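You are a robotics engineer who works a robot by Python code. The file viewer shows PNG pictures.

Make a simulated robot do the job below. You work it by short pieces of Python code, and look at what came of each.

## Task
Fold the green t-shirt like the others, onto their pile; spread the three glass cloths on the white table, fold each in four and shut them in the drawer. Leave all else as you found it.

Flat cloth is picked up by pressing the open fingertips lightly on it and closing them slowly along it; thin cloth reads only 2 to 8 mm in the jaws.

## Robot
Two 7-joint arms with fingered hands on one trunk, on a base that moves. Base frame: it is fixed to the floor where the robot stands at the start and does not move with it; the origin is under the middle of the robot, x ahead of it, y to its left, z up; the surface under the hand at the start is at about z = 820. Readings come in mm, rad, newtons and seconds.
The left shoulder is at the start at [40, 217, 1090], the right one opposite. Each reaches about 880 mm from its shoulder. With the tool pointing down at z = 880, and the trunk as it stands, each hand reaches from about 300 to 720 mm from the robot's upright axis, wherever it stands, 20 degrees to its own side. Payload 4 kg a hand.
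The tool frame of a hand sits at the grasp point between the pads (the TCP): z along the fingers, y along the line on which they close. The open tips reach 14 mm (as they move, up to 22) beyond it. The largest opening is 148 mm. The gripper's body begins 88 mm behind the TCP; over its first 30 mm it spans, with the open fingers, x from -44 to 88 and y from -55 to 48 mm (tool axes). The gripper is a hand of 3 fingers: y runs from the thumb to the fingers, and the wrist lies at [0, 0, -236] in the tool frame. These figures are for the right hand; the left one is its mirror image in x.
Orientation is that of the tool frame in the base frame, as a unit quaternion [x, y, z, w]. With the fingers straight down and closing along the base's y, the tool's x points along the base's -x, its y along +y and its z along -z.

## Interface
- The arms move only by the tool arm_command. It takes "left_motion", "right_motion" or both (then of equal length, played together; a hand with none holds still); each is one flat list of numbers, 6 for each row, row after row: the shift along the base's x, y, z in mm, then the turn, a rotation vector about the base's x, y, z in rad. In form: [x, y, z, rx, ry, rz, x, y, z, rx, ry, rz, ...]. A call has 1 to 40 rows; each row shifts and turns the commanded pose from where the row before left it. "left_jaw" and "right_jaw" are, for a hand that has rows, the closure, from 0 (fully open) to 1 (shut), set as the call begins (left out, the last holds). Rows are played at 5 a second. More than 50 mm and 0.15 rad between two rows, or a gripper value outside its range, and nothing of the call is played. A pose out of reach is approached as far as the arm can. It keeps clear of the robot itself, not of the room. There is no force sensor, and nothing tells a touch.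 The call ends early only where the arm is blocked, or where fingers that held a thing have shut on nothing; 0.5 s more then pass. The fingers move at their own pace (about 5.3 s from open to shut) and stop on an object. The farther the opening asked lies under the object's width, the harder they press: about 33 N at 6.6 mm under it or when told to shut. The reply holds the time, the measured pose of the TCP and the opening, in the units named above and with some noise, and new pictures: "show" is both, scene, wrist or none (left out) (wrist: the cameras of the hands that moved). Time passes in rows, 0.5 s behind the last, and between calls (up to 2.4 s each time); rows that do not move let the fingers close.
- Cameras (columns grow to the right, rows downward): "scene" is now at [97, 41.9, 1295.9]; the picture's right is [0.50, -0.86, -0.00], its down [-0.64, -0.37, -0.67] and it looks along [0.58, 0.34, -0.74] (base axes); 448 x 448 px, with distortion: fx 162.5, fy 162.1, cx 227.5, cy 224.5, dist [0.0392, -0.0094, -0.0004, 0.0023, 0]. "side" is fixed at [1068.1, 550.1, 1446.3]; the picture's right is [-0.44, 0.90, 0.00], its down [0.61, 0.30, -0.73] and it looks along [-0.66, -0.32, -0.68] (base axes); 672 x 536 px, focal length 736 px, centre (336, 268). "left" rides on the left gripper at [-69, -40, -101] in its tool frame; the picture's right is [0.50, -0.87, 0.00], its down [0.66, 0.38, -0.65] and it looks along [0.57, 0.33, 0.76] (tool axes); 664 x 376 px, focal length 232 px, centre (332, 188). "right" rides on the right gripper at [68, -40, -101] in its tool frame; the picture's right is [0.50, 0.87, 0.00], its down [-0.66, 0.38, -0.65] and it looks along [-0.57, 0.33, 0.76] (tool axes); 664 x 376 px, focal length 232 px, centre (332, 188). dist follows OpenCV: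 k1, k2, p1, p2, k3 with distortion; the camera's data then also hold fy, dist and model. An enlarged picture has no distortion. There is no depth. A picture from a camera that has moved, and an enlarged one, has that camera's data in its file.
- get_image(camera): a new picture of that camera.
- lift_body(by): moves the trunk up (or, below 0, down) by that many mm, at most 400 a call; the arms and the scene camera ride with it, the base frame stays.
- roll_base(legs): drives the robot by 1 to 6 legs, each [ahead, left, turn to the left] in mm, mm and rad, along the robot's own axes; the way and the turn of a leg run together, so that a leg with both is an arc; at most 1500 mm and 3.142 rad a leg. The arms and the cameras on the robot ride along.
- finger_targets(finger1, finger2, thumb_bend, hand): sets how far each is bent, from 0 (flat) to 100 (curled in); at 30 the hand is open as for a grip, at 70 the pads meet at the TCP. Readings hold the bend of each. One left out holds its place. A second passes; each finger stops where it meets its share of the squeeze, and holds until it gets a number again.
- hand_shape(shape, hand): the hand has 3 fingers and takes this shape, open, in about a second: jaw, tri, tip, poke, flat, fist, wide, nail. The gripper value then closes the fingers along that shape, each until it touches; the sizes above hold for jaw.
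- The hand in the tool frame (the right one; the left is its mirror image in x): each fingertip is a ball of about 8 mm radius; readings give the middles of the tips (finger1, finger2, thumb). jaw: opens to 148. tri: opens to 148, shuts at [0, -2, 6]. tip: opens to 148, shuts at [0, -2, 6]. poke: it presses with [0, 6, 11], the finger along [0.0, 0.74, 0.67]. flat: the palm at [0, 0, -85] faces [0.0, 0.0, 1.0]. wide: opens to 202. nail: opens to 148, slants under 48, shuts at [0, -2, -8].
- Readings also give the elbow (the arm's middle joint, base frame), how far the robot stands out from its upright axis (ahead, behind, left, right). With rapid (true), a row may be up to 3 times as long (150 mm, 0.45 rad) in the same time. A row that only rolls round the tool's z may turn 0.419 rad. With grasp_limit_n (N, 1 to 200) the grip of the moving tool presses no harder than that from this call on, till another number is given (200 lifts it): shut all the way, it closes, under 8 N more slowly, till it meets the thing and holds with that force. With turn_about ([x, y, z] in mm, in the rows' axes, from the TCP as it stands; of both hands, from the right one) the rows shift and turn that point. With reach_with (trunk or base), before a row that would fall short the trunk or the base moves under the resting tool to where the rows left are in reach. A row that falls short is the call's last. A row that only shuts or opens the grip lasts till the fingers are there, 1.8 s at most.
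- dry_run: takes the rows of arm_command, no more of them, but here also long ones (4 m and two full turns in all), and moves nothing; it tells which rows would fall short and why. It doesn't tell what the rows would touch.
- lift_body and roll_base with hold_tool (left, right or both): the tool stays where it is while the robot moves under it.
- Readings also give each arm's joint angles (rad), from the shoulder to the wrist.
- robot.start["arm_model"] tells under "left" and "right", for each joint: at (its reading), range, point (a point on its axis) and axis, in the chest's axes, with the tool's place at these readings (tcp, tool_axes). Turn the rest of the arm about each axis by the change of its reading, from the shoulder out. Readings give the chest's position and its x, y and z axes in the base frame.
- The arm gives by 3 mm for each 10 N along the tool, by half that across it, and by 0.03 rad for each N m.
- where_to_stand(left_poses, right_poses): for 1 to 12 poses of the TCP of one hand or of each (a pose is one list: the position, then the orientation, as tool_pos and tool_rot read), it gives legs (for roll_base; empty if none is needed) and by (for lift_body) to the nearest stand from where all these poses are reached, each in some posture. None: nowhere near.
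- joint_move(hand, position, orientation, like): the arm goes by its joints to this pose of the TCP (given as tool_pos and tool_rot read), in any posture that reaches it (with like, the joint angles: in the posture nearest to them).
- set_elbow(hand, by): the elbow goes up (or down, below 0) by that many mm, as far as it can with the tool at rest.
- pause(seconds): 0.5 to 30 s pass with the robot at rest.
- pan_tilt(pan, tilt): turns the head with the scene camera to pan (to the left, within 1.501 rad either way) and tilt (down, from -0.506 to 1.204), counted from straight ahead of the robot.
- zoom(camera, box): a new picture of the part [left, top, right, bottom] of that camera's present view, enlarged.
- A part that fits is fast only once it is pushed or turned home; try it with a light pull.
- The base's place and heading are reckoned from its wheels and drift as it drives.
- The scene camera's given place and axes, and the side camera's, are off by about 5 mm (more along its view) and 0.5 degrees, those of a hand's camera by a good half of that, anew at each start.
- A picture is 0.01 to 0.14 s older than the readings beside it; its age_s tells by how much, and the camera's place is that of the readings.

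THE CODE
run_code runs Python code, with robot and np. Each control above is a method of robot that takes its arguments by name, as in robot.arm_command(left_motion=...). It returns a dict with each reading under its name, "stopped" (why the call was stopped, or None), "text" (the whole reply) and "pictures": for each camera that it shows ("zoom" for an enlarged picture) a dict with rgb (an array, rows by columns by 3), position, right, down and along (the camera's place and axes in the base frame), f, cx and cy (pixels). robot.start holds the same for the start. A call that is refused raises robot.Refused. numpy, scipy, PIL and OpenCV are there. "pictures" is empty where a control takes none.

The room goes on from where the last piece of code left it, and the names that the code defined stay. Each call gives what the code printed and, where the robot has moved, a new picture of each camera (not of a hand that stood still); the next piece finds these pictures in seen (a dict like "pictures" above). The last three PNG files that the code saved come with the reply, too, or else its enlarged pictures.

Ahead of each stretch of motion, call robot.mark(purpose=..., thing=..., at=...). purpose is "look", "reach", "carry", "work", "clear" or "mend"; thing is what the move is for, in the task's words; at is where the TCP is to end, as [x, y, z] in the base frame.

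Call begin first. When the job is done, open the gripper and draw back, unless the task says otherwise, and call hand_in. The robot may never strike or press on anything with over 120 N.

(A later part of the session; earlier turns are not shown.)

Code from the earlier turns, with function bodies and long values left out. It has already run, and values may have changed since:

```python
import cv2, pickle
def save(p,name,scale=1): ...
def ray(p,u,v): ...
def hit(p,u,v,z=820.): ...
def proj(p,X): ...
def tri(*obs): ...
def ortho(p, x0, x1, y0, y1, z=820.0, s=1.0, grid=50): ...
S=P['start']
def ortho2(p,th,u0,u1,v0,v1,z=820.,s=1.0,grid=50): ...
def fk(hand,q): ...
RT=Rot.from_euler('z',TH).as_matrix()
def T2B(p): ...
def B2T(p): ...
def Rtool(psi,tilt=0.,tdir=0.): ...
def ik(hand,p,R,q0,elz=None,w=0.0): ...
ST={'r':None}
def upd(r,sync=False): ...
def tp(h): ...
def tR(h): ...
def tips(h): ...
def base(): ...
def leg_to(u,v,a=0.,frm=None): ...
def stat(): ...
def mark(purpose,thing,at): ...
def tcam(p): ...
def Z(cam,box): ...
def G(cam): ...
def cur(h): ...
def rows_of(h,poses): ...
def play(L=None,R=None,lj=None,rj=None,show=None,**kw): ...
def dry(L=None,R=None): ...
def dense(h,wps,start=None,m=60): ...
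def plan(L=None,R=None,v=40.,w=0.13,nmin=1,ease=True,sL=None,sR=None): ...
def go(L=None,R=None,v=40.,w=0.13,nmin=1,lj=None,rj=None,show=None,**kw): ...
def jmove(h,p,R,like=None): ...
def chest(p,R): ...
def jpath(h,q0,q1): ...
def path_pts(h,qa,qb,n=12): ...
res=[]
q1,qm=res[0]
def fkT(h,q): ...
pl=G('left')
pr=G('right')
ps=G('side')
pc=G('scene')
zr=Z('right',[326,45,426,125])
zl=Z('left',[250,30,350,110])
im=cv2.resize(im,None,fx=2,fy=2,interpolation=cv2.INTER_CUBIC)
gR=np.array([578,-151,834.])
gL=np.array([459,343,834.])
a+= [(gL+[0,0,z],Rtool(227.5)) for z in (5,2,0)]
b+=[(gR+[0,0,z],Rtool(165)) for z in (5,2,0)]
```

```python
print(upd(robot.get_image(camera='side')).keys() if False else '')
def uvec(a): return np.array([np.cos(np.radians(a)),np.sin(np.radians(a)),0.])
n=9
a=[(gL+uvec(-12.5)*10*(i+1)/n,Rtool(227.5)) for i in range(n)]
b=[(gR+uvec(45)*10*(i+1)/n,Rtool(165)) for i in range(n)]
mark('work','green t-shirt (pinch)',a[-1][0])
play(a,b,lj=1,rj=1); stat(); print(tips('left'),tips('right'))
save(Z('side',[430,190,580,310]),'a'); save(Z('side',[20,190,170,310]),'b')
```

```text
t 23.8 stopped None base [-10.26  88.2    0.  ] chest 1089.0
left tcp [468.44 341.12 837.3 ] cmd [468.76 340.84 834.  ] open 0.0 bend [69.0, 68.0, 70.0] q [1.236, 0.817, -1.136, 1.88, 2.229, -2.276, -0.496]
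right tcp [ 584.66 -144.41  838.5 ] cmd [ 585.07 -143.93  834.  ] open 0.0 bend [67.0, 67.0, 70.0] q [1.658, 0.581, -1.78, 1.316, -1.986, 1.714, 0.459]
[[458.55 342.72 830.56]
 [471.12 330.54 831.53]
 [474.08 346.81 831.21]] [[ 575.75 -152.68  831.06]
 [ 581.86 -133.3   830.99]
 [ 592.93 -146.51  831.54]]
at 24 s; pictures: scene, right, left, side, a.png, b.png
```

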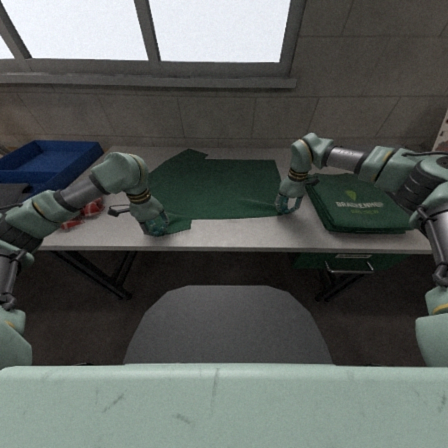

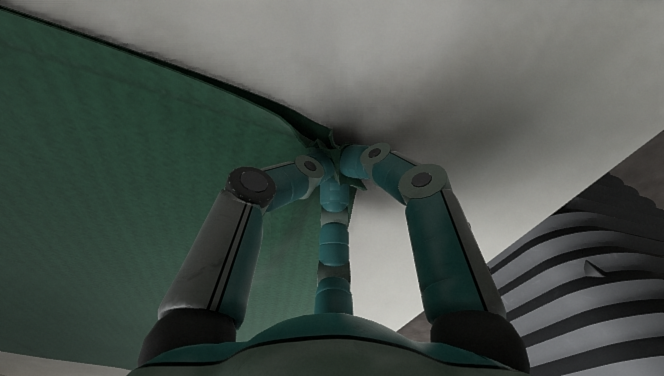

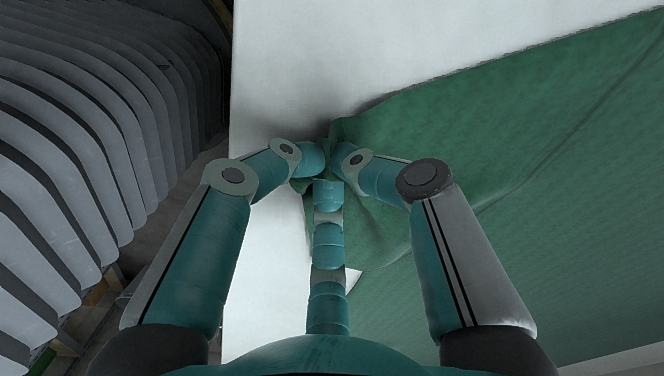

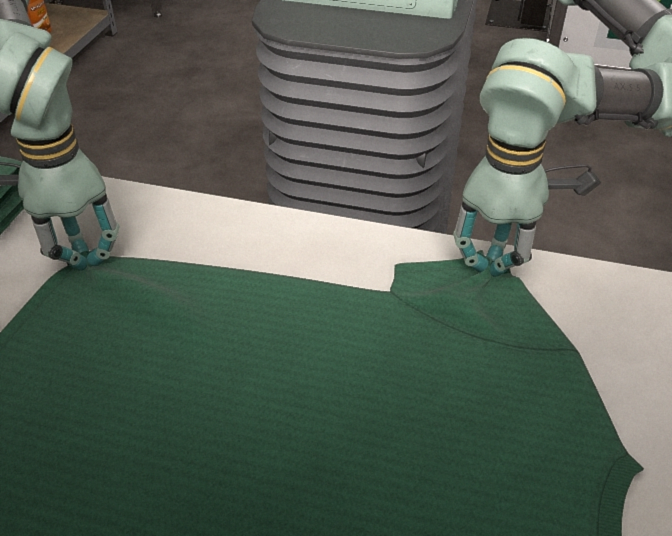

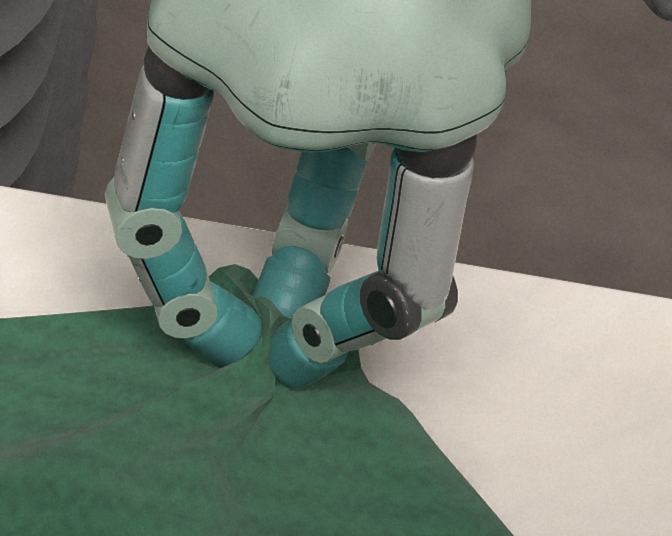

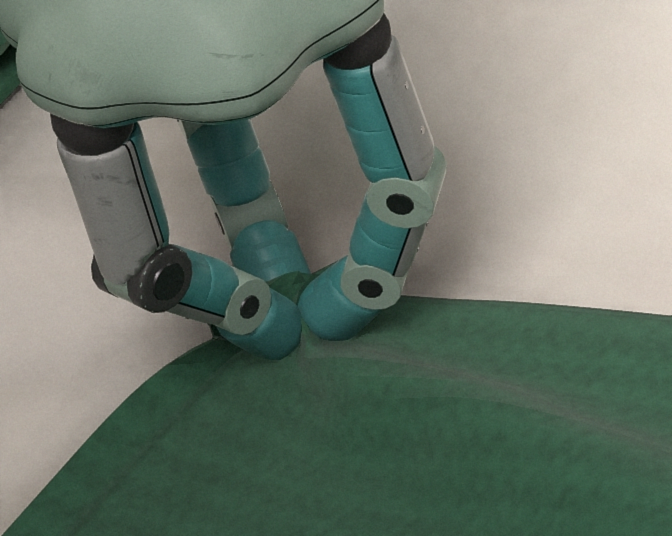

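```python
mark('work','green t-shirt (draw it nearer)',[265,341,935])
pL=cur('left')[0]; pR=cur('right')[0]
go(L=[pL+[-2,0,25],pL+[-35,3,60]],R=[pR+[-2,0,18],pR+[-42,-3,30]],v=25); stat()
def look(box=[100,110,340,300],reg=(380,1250,-300,650),z=824,s=1.0,name='a'):
    p=Z('scene',box); save(ortho(p,*reg,z=z,s=s),name); return p
look()
```

```text
t 26.3 stopped None base [-10.26  88.2    0.  ] chest 1089.0
left tcp [434.36 345.18 894.2 ] cmd [433.76 343.84 894.  ] open 0.0 bend [69.0, 69.0, 70.0] q [1.422, 0.895, -1.22, 2.014, 2.423, -2.295, -0.374]
right tcp [ 542.52 -148.41  864.3 ] cmd [ 543.07 -146.93  864.  ] open 0.0 bend [69.0, 69.0, 70.0] q [1.721, 0.682, -1.775, 1.55, -2.0, 1.761, 0.565]
at 26 s; pictures: scene, right, left, side, a.png
```

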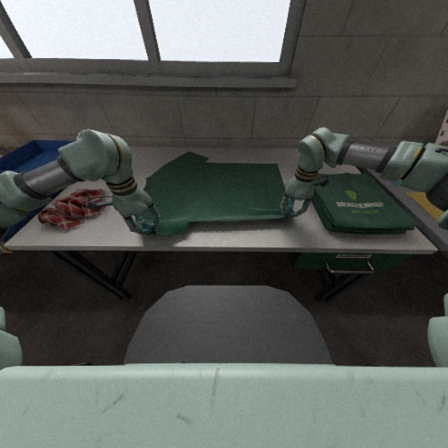

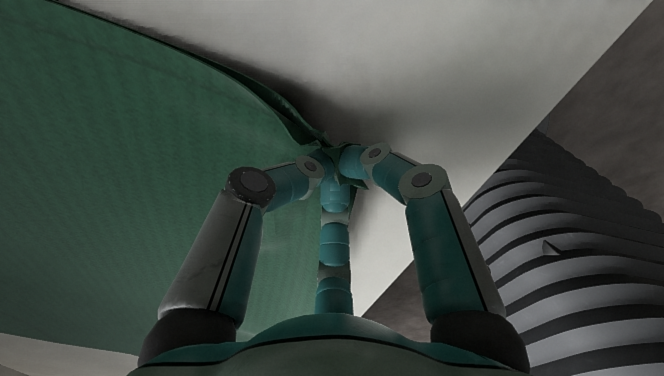

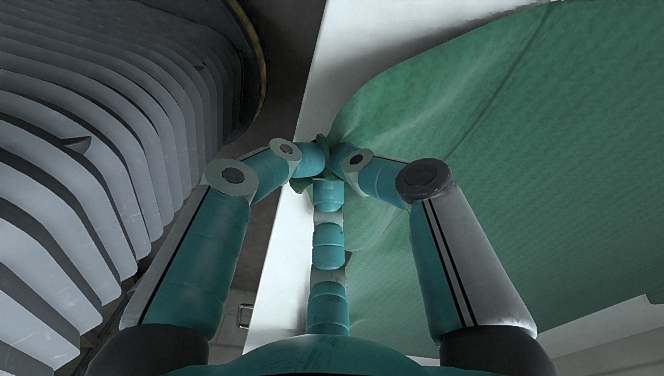

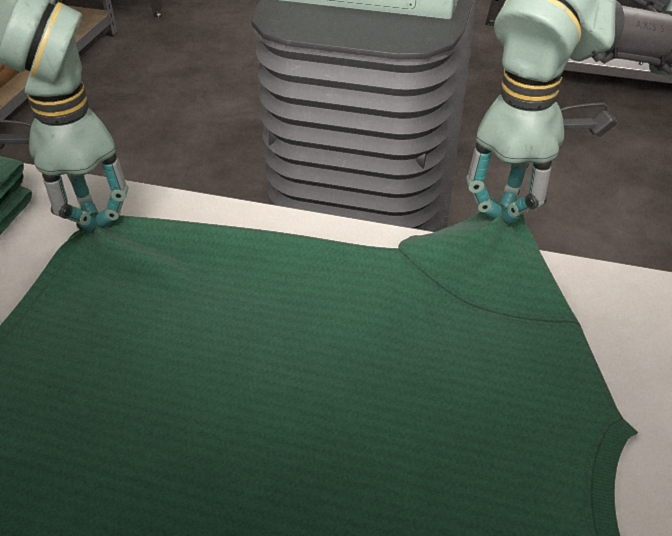

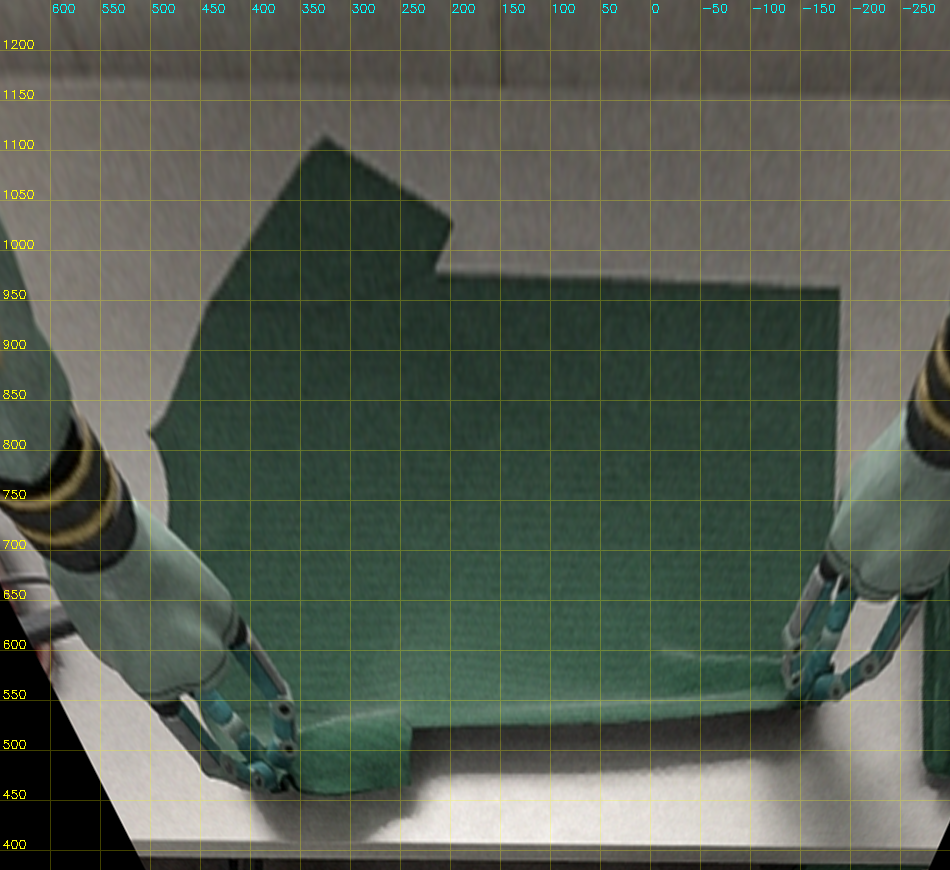

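```python
a,b=plan(L=[[280,350,925]],R=[[384,-141,866]],v=28)
dry(a,b)
play(a,b); stat(); p=look()
```

```text
dry: left hand would fall short: row 7 (row 7: joint 4 at its end (1 is at the shoulder); short by 8.0 mm and 0.0 rad; the last pose is in reach with the trunk moved by -50.0 mm; with reach_with the robot looks for a place from which the rows are in reach)
left fingertips at the last pose, as now bent (base frame): [[195.0, 399.0, 919.0], [209.0, 390.0, 919.0], [208.0, 406.0, 919.0]]
right fingertips at the last pose, as now bent (base frame): [[397.0, -72.0, 859.0], [398.0, -55.0, 860.0], [410.0, -64.0, 860.0]]
t 28.3 stopped None base [-10.26  88.2    0.  ] chest 1087.0
left tcp [288.55 351.72 924.3 ] cmd [280. 350. 925.] open 0.0 bend [69.0, 69.0, 70.0] q [1.595, 1.103, -1.25, 2.52, 2.627, -2.189, -0.096]
right tcp [ 383.37 -142.73  865.4 ] cmd [ 384. -141.  866.] open 0.0 bend [69.0, 69.0, 70.0] q [1.73, 0.92, -1.717, 2.225, -2.077, 1.806, 0.991]
at 28 s; pictures: scene, right, left, side, a.png
```

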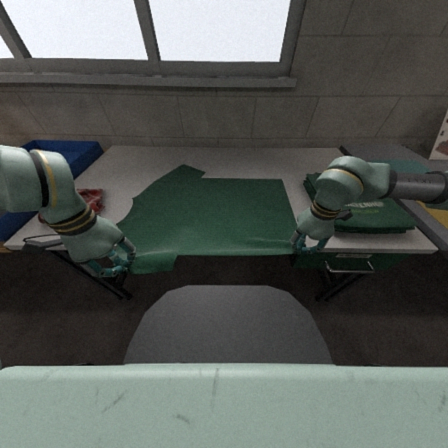

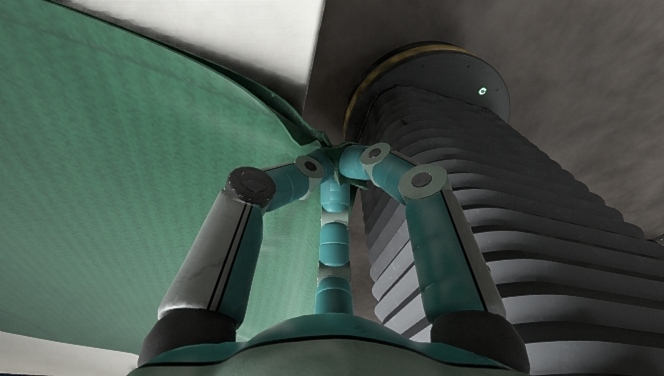

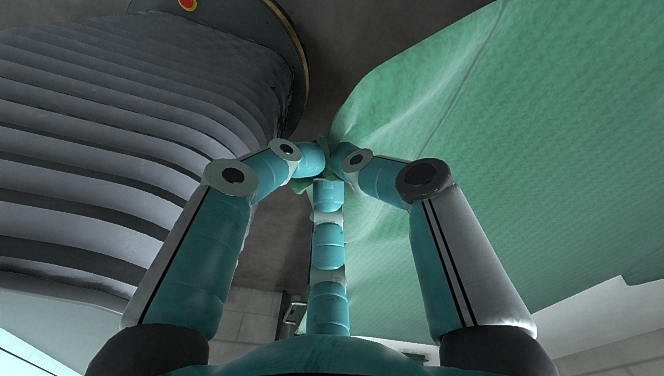

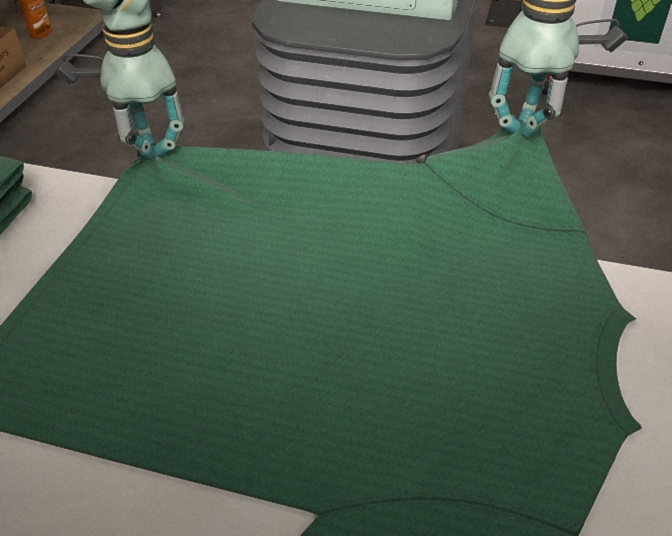

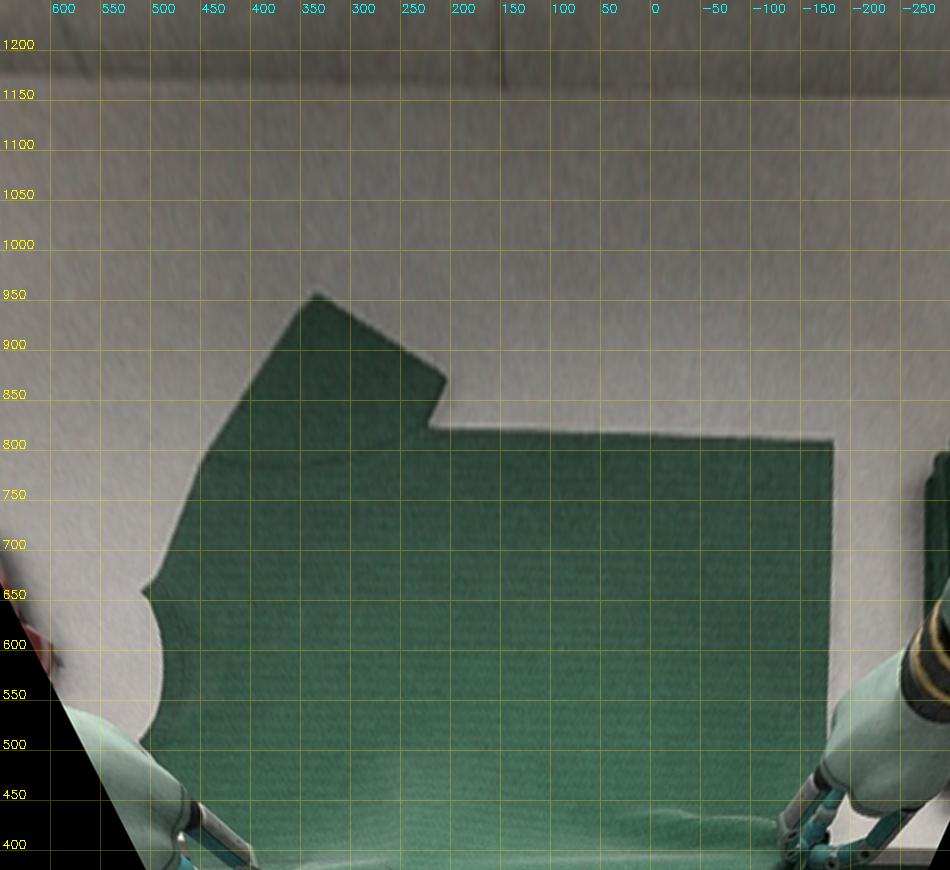

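```python
pc=G('scene'); print('feet',hit(pc,130,298,0),hit(pc,318,298,0))
upd(ST['r'],True)
def dry(L=None,R=None,quiet=True):
    a={}
    n=max(len(L or []),len(R or []))
    for h,ps in (('left',L),('right',R)):
        if ps:
            ps=list(ps)+[ps[-1]]*(n-len(ps))
            if n>40: ps=[ps[int(i)] for i in np.linspace(0,n-1,40).round()]
            a[h+'_motion']=rows_of(h,ps)[0]
    t=robot.dry_run(**a)['text']; ok='would fall short' not in t and 'every row is in reach' in t
    if not ok or not quiet: print('dry:',t.split('fingertips at')[0][:700])
    return ok
def go(L=None,R=None,v=40.,w=0.13,nmin=1,lj=None,rj=None,show=None,force=False,**kw):
    a,b=plan(L,R,v,w,nmin)
    if not dry(a,b) and not force: raise RuntimeError('out of reach')
    return play(a,b,lj,rj,show,**kw)
mark('work','green t-shirt (fold the near side in)',[628,345,852])
go(L=[([365,349,972],Rtool(227.5,8,180)),([462,347,992],Rtool(227.5,20,180))],
   R=[([408,-142,883],Rtool(165,8,180)),([445,-143,890],Rtool(165,20,180))],v=28); stat()
r=upd(robot.roll_base(legs=[leg_to(140,88,0)],hold_tool='both'),True); stat()
```

```text
feet [493.18 818.88   0.  ] [ 496.07 -585.7     0.  ]
dry: left hand would fall short: row 7, 8 (row 7: joint 5 at its end (1 is at the shoulder); short by 17.0 mm and 0.035 rad; another posture of the arm reaches the last pose; with reach_with the robot looks for a place from which the rows are in reach)
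left 
Traceback (most recent call last):
  File "code22", line 20, in <module>
    go(L=[([365,349,972],Rtool(227.5,8,180)),([462,347,992],Rtool(227.5,20,180))],
    ~~^^^^^^^^^^^^^^^^^^^^^^^^^^^^^^^^^^^^^^^^^^^^^^^^^^^^^^^^^^^^^^^^^^^^^^^^^^^^
  File "code22", line 17, in go
    if not dry(a,b) and not force: raise RuntimeError('out of reach')
                                   ^^^^^^^^^^^^^^^^^^^^^^^^^^^^^^^^^^
RuntimeError: out of reach
at 28 s; pictures: scene, side
```

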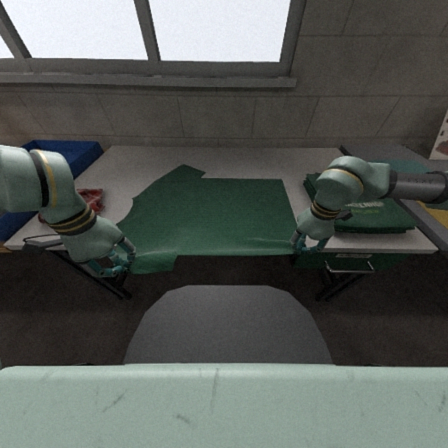

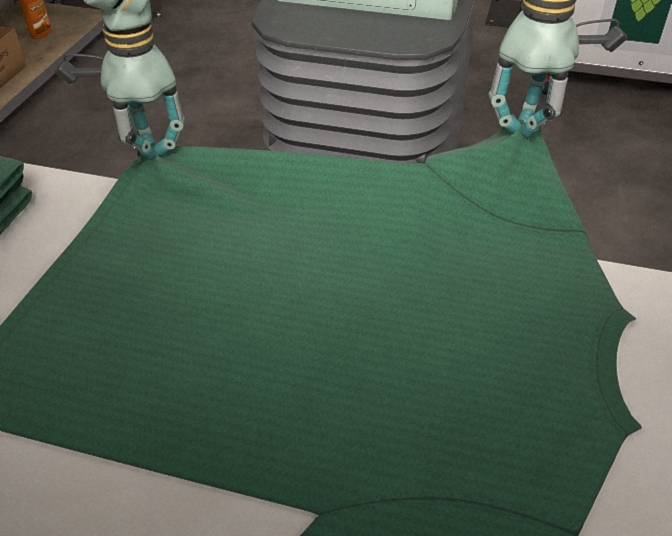

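```python
mark('work','green t-shirt (fold the near side in)',[628,345,852])
go(L=[([370,349,972],Rtool(227.5)),([480,347,988],Rtool(227.5))],
   R=[([412,-142,884],Rtool(165,6,180)),([452,-143,889],Rtool(165,15,180))],v=28); stat()
r=upd(robot.roll_base(legs=[leg_to(140,88,0)],hold_tool='both'),True); stat()
```

```text
t 31.0 stopped None base [-10.26  88.2    0.  ] chest 1088.6
left tcp [479.77 346.67 987.4 ] cmd [480. 347. 988.] open 0.0 bend [69.0, 69.0, 70.0] q [1.747, 0.805, -1.386, 1.74, 2.632, -2.365, -0.456]
right tcp [ 451.69 -142.93  889.8 ] cmd [ 452. -143.  889.] open 0.0 bend [69.0, 69.0, 70.0] q [1.78, 0.73, -1.792, 1.689, -1.866, 1.981, 0.541]
t 34.7 stopped None base [137.35  84.97  -0.  ] chest 1088.8
left tcp [478.55 345.7  987.9 ] cmd [478.55 345.7  987.9 ] open 0.0 bend [69.0, 69.0, 70.0] q [1.873, 1.03, -1.403, 2.307, 2.77, -2.227, -0.187]
right tcp [ 449.34 -143.98  889.5 ] cmd [ 449.34 -143.98  889.5 ] open 0.0 bend [69.0, 70.0, 70.0] q [1.756, 0.942, -1.695, 2.293, -1.831, 1.916, 0.977]
at 35 s; pictures: scene, right, left, side
```

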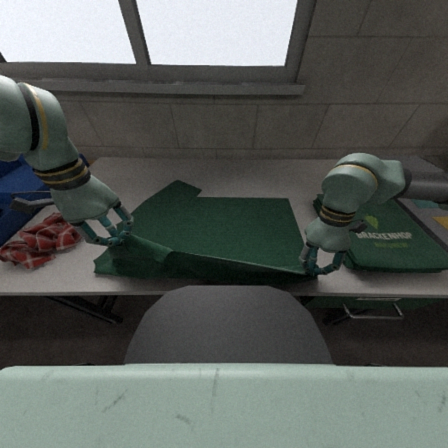

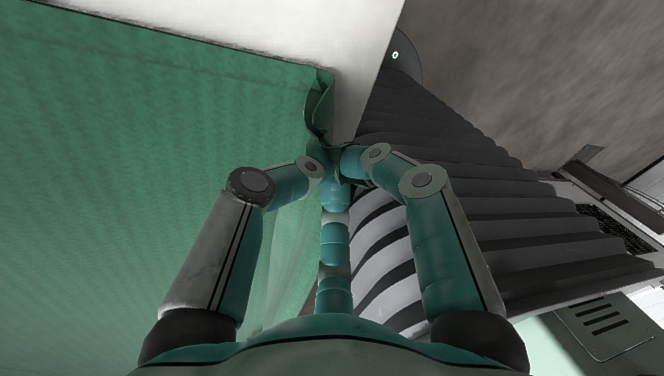

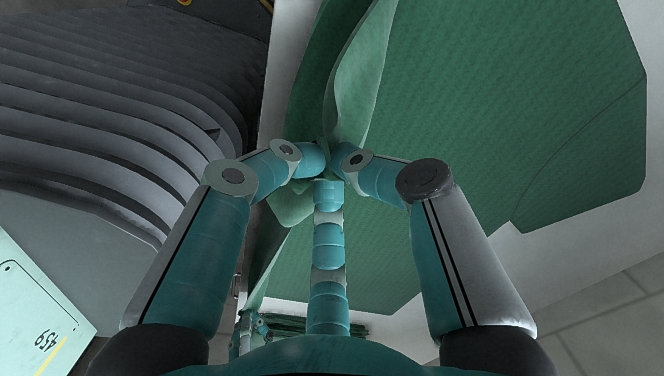

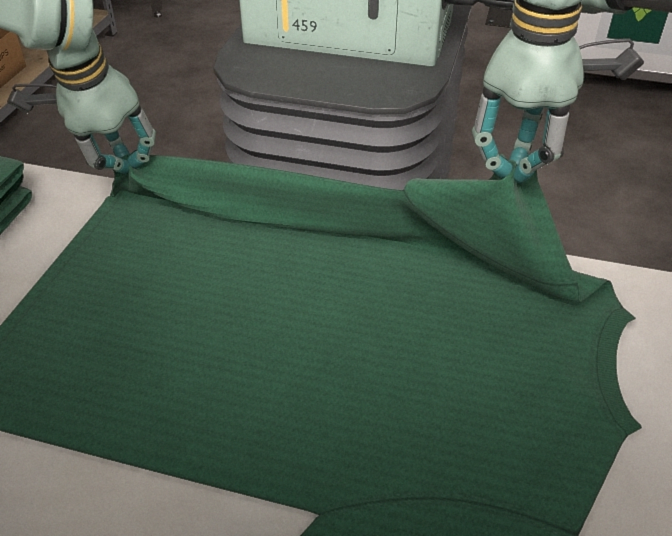

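```python
mark('work','green t-shirt (fold the near side in)',[620,345,858])
go(L=[([565,346,945],Rtool(227.5,5,180)),([620,345,860],Rtool(227.5,22,180))],
   R=[([480,-144,876],Rtool(165,22,180)),([500,-144,853],Rtool(165,28,180))],v=28); stat()
p=look(box=[70,140,350,320],reg=(380,1000,-300,650))
save(ortho(G('side'),380,1000,-300,650,z=828),'b')
```

```text
t 37.1 stopped None base [137.16  85.01  -0.  ] chest 1088.8
left tcp [619.14 344.6  859.8 ] cmd [620. 345. 860.] open 0.0 bend [69.0, 69.0, 70.0] q [1.524, 0.702, -1.515, 1.459, 2.691, -2.37, -0.62]
right tcp [ 499.84 -144.03  853.1 ] cmd [ 500. -144.  853.] open 0.0 bend [68.0, 70.0, 70.0] q [1.679, 0.805, -1.808, 1.913, -1.784, 1.986, 0.677]
at 37 s; pictures: scene, right, left, side, a.png, b.png
```

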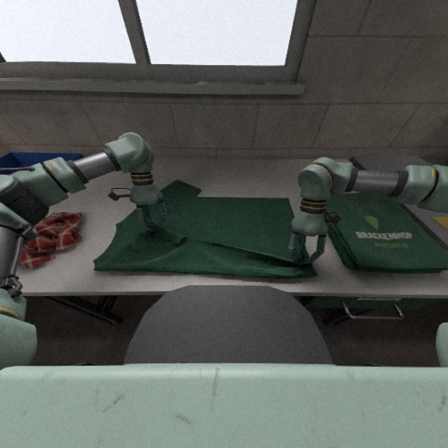

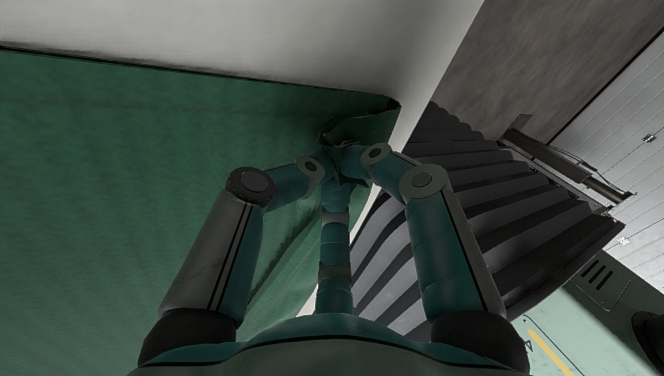

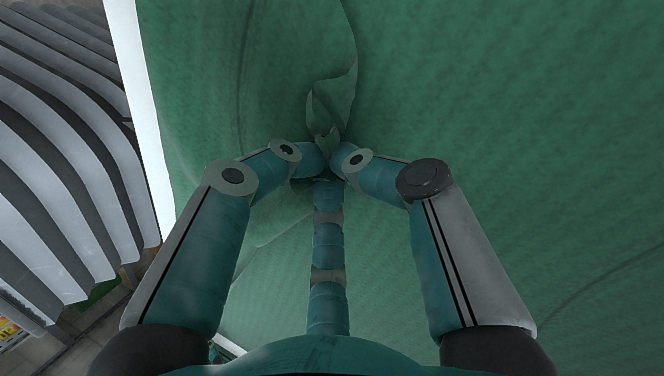

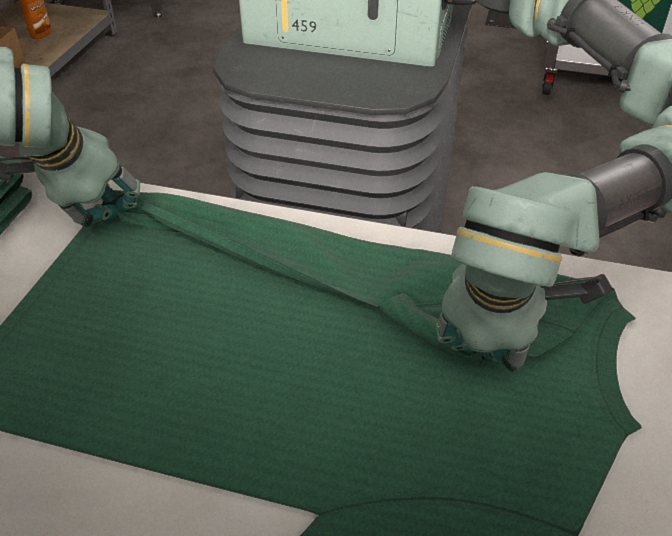

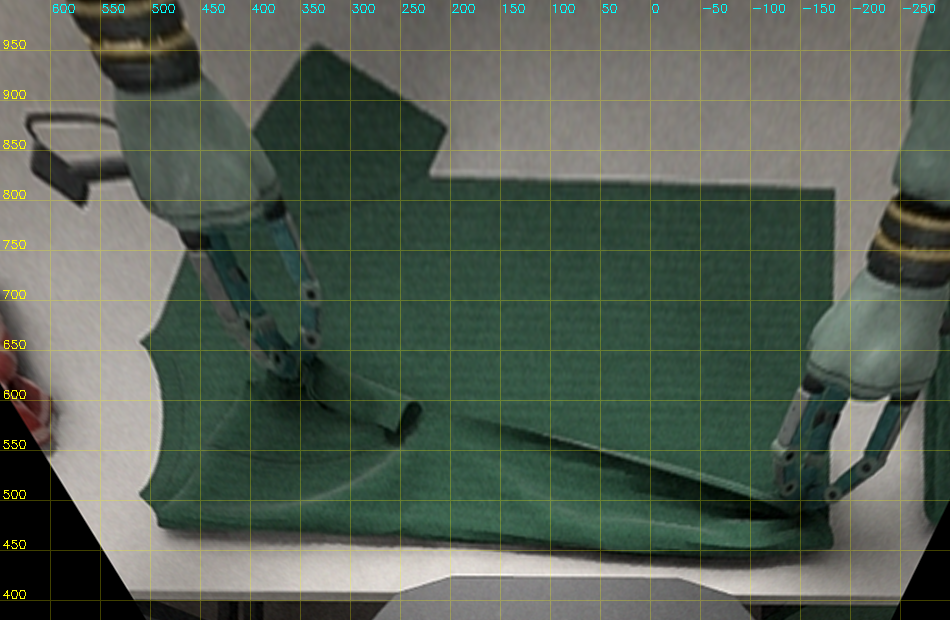

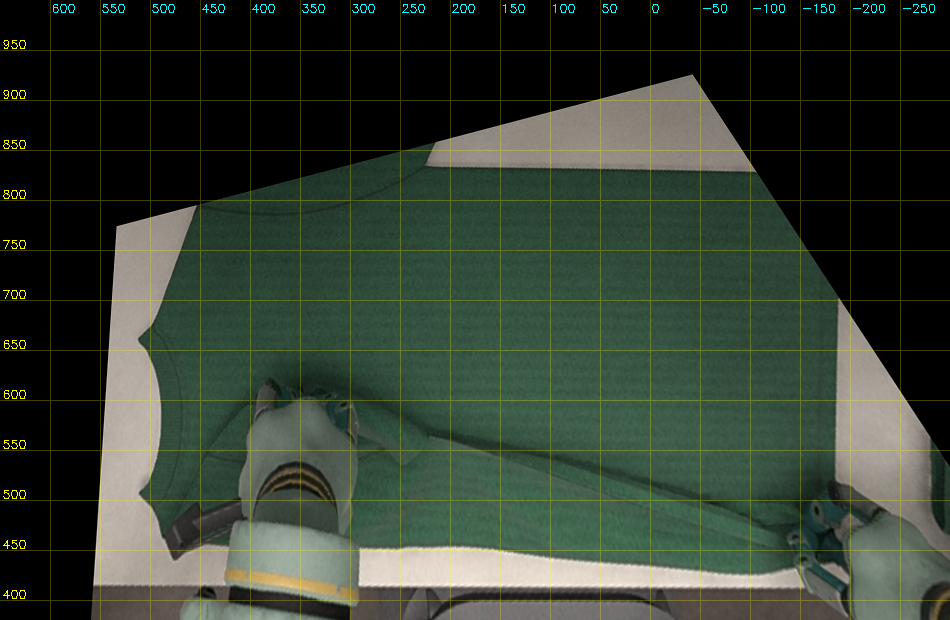

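```python
mark('clear','green t-shirt',[700,345,930])
go(L=[[625,345,862],[645,345,872]],R=[[507,-146,855],[527,-150,865]],nmin=7,lj=0.675,rj=0.675)
go(L=[([720,345,935],Rtool(227.5))],R=[([640,-155,930],Rtool(165))],v=35); stat()
p=look(box=[70,140,350,320],reg=(380,1000,-300,650))
save(ortho(G('side'),380,1000,-300,650,z=828),'b')
```

```text
t 40.6 stopped None base [137.16  85.01  -0.  ] chest 1088.8
left tcp [720.46 344.54 935.2 ] cmd [720. 345. 935.] open 48.6 bend [57.0, 57.0, 57.0] q [1.59, 0.642, -1.316, 1.353, 2.379, -2.316, -0.75]
right tcp [ 640.3 -155.3  929.5] cmd [ 640. -155.  930.] open 48.2 bend [57.0, 57.0, 57.0] q [1.862, 0.775, -1.751, 1.756, -1.972, 1.892, 0.614]
at 41 s; pictures: scene, right, left, side, a.png, b.png
```

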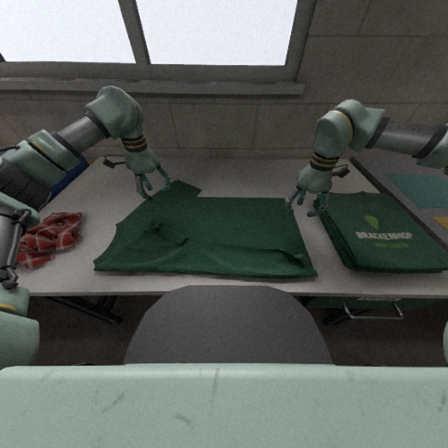

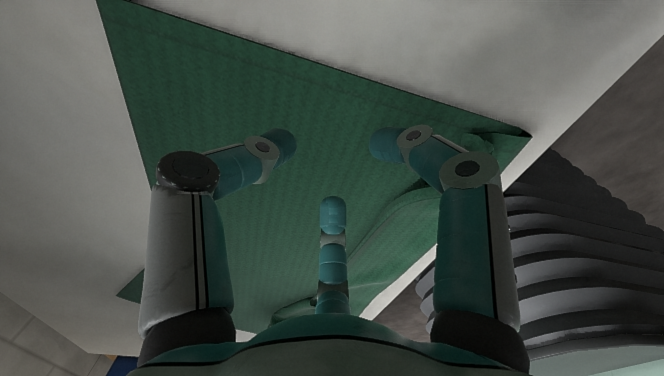

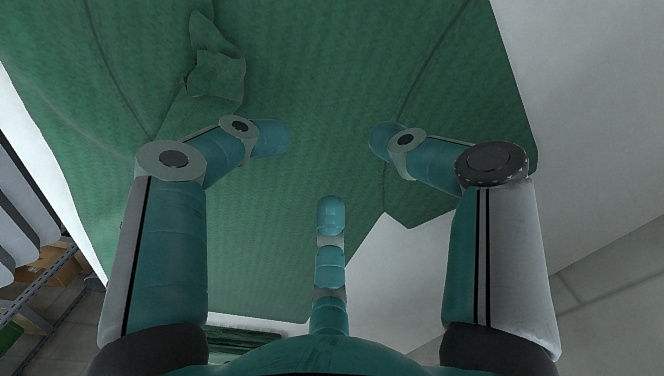

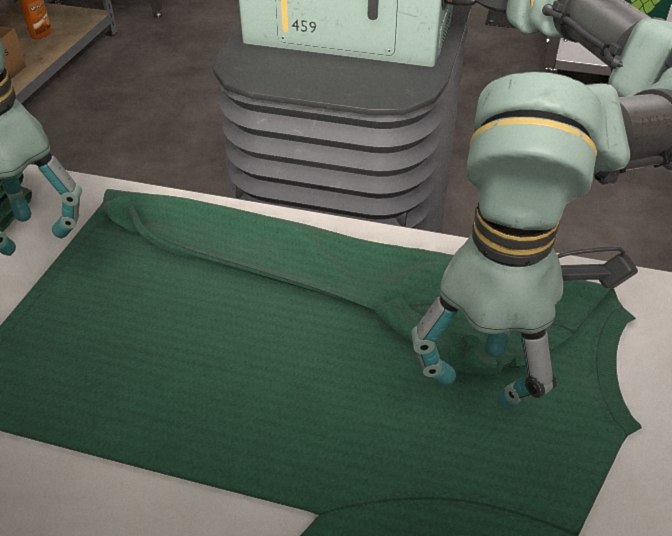

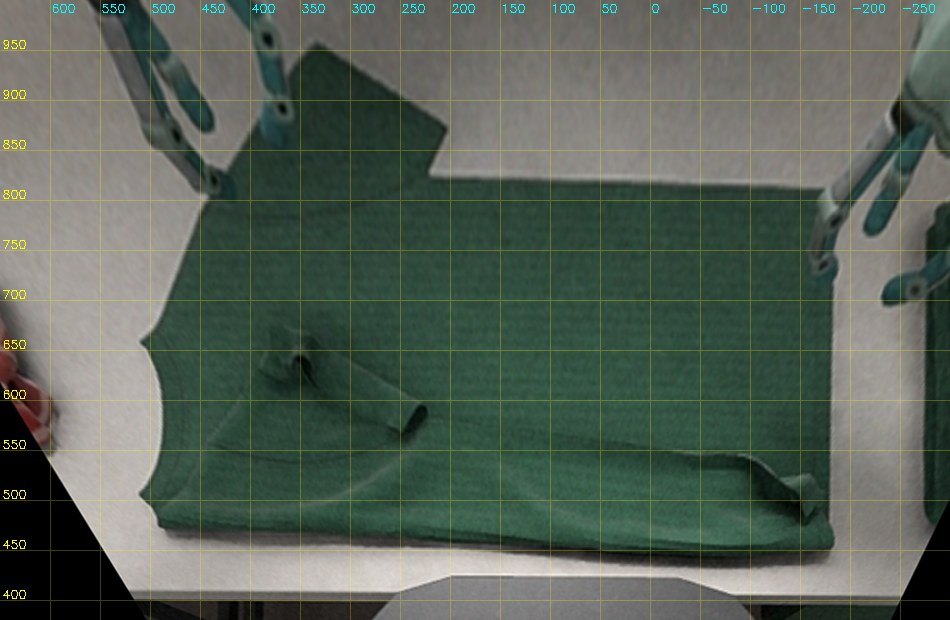

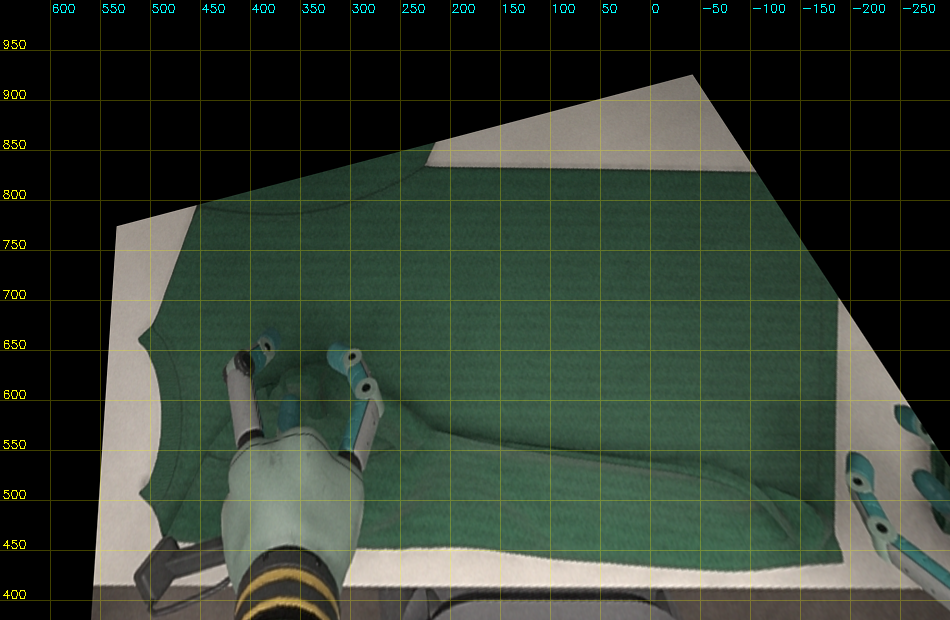

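```python
save(Z('scene',[265,235,325,295]),'a',1.6); save(Z('scene',[135,205,205,275]),'b',1.6); save(Z('side',[80,170,220,280]),'c')
```

```text
at 41 s; pictures: a.png, b.png, c.png
```

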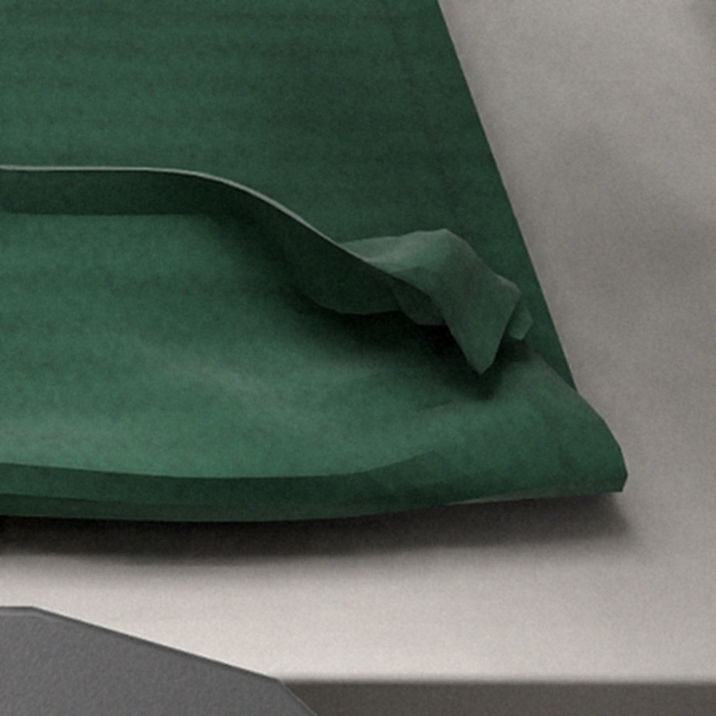

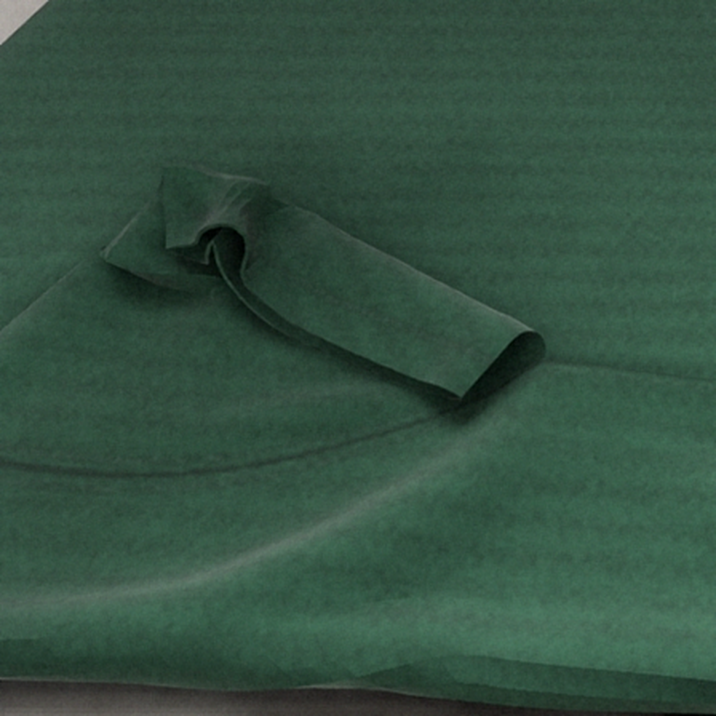

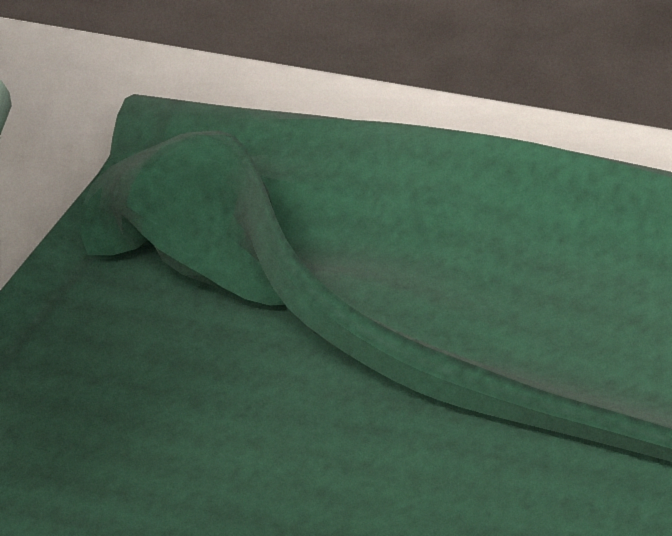

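```python
mark('work','green t-shirt (smooth the flap)',[720,305,845])
go(L=[[575,340,885],[552,338,848]],R=[[485,-140,885],[466,-138,850]],v=35,rj=0.85)
go(L=[[640,322,845],[722,305,843]],R=[[505,-153,845],[572,-178,842]],v=22)
go(L=[[770,315,915]],R=[[660,-170,915]],v=35,lj=0.78,rj=0.78); stat()
p=look(box=[70,140,350,320],reg=(380,1000,-300,650))
save(Z('scene',[265,225,325,285]),'b',1.4); save(Z('scene',[135,195,205,265]),'c',1.4)
```

```text
t 46.7 stopped None base [137.16  85.01  -0.  ] chest 1087.9
left tcp [769.95 313.88 915.1 ] cmd [770. 315. 915.] open 31.5 bend [61.0, 62.0, 61.0] q [1.574, 0.466, -1.319, 1.061, 2.251, -2.243, -0.923]
right tcp [ 660.42 -170.81  914.3 ] cmd [ 660. -170.  915.] open 31.1 bend [61.0, 61.0, 62.0] q [1.829, 0.771, -1.761, 1.67, -1.988, 1.869, 0.543]
at 47 s; pictures: scene, right, left, side, a.png, b.png, c.png
```

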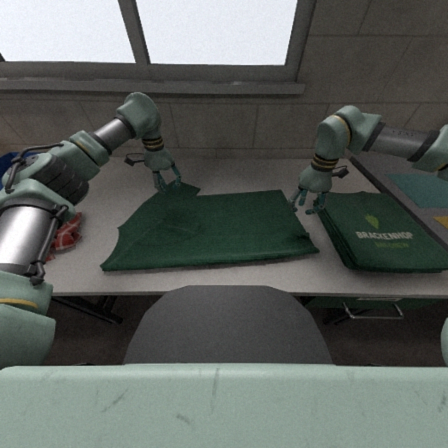

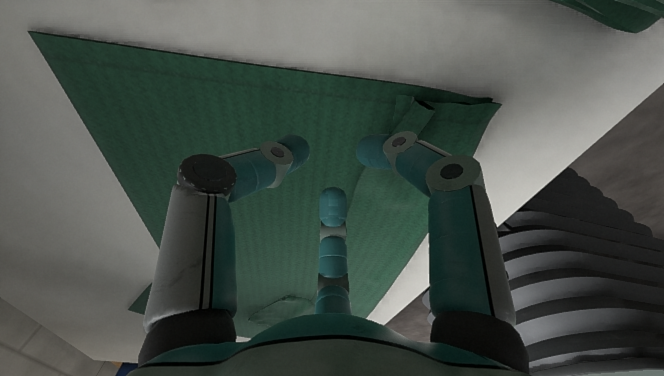

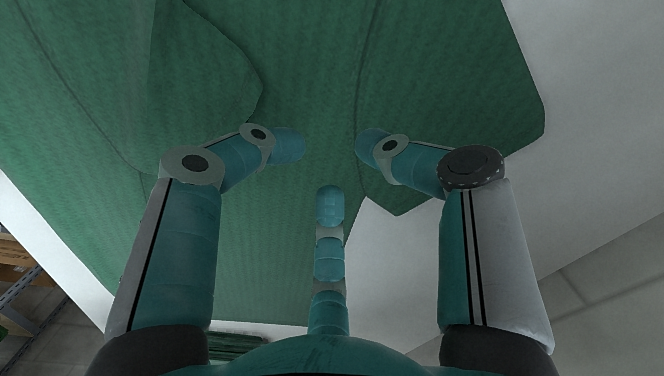

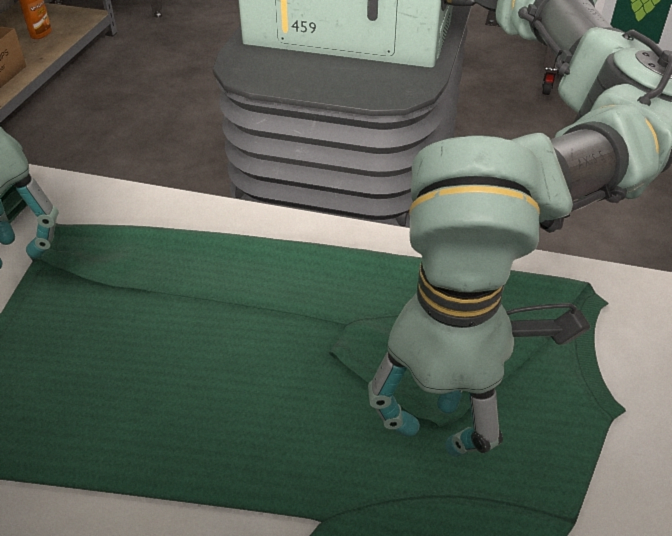

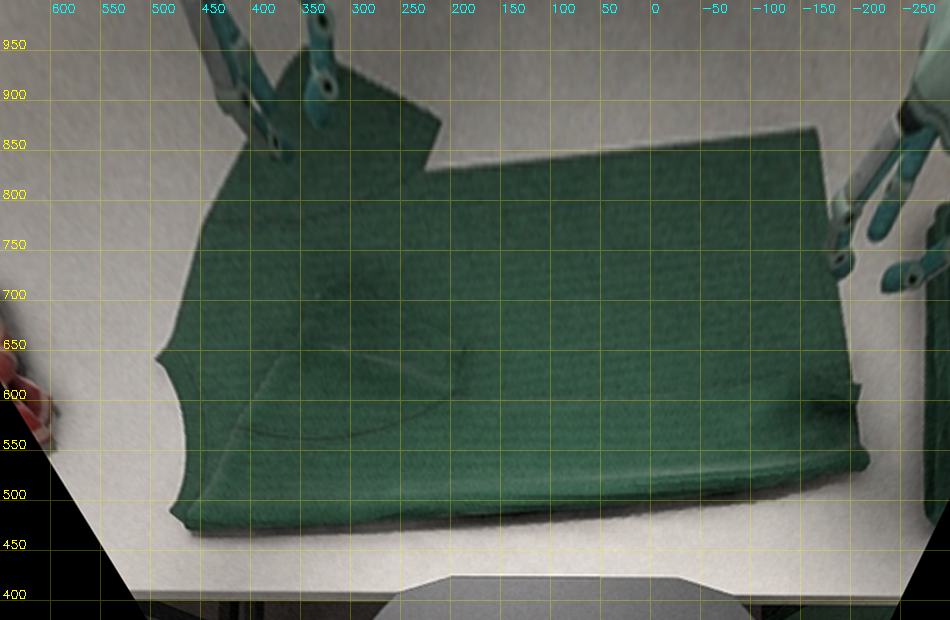

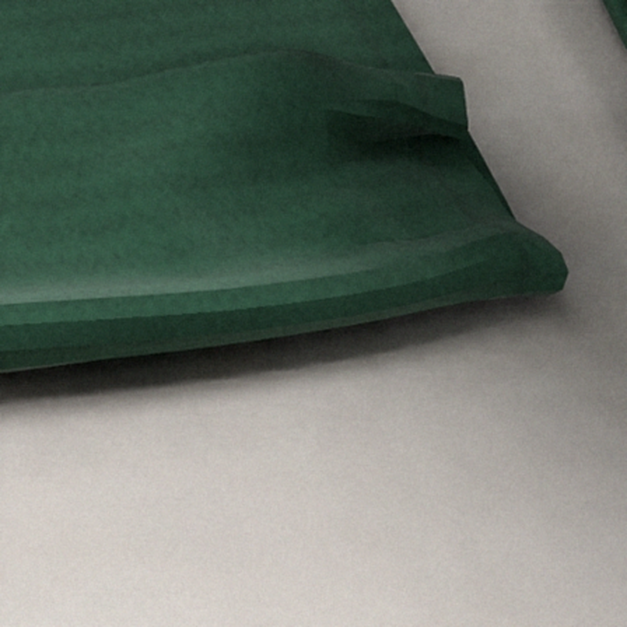

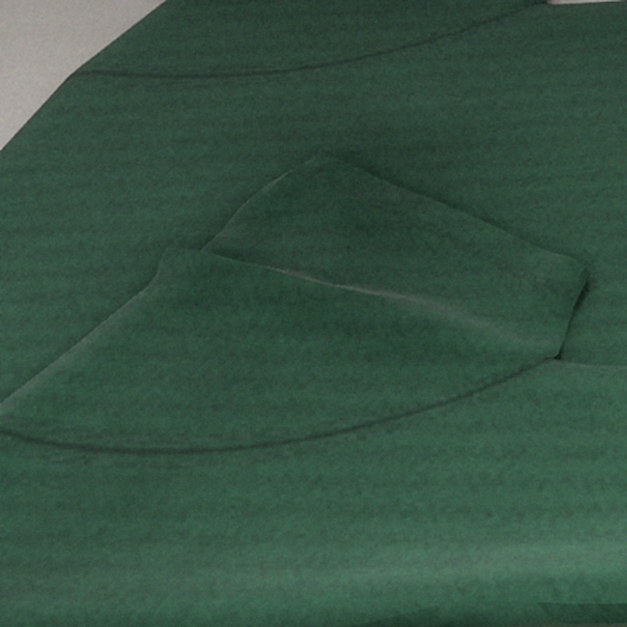

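```python
ps=G('side'); save(ortho(ps,380,1000,-300,650,z=830),'a')
pl=G('left'); pr=G('right')
print('far hem',hit(pr,28,32,823),'near fold hem',hit(pr,501,103,826))
print('far sleeve tip',hit(pl,545,134,823),'lower corner',hit(pl,396,216,823),'pit',hit(pl,364,196,823))
print('side collar',hit(ps,608,304,824),hit(ps,625,410,824),'pit',hit(ps,320,521,823))
save(ortho(pl,380,1000,-300,650,z=826),'b')
save(ortho(pr,380,1000,-300,650,z=826),'c')
```

```text
far hem [ 877.68 -171.19  823.  ] near fold hem [ 528.63 -214.35  826.  ]
far sleeve tip [962.2  351.18 823.  ] lower corner [884.52 209.77 823.  ] pit [833.94 228.94 823.  ]
side collar [486.99 481.99 824.  ] [640.16 497.87 824.  ] pit [837.48 227.53 823.  ]
at 47 s; pictures: a.png, b.png, c.png
```

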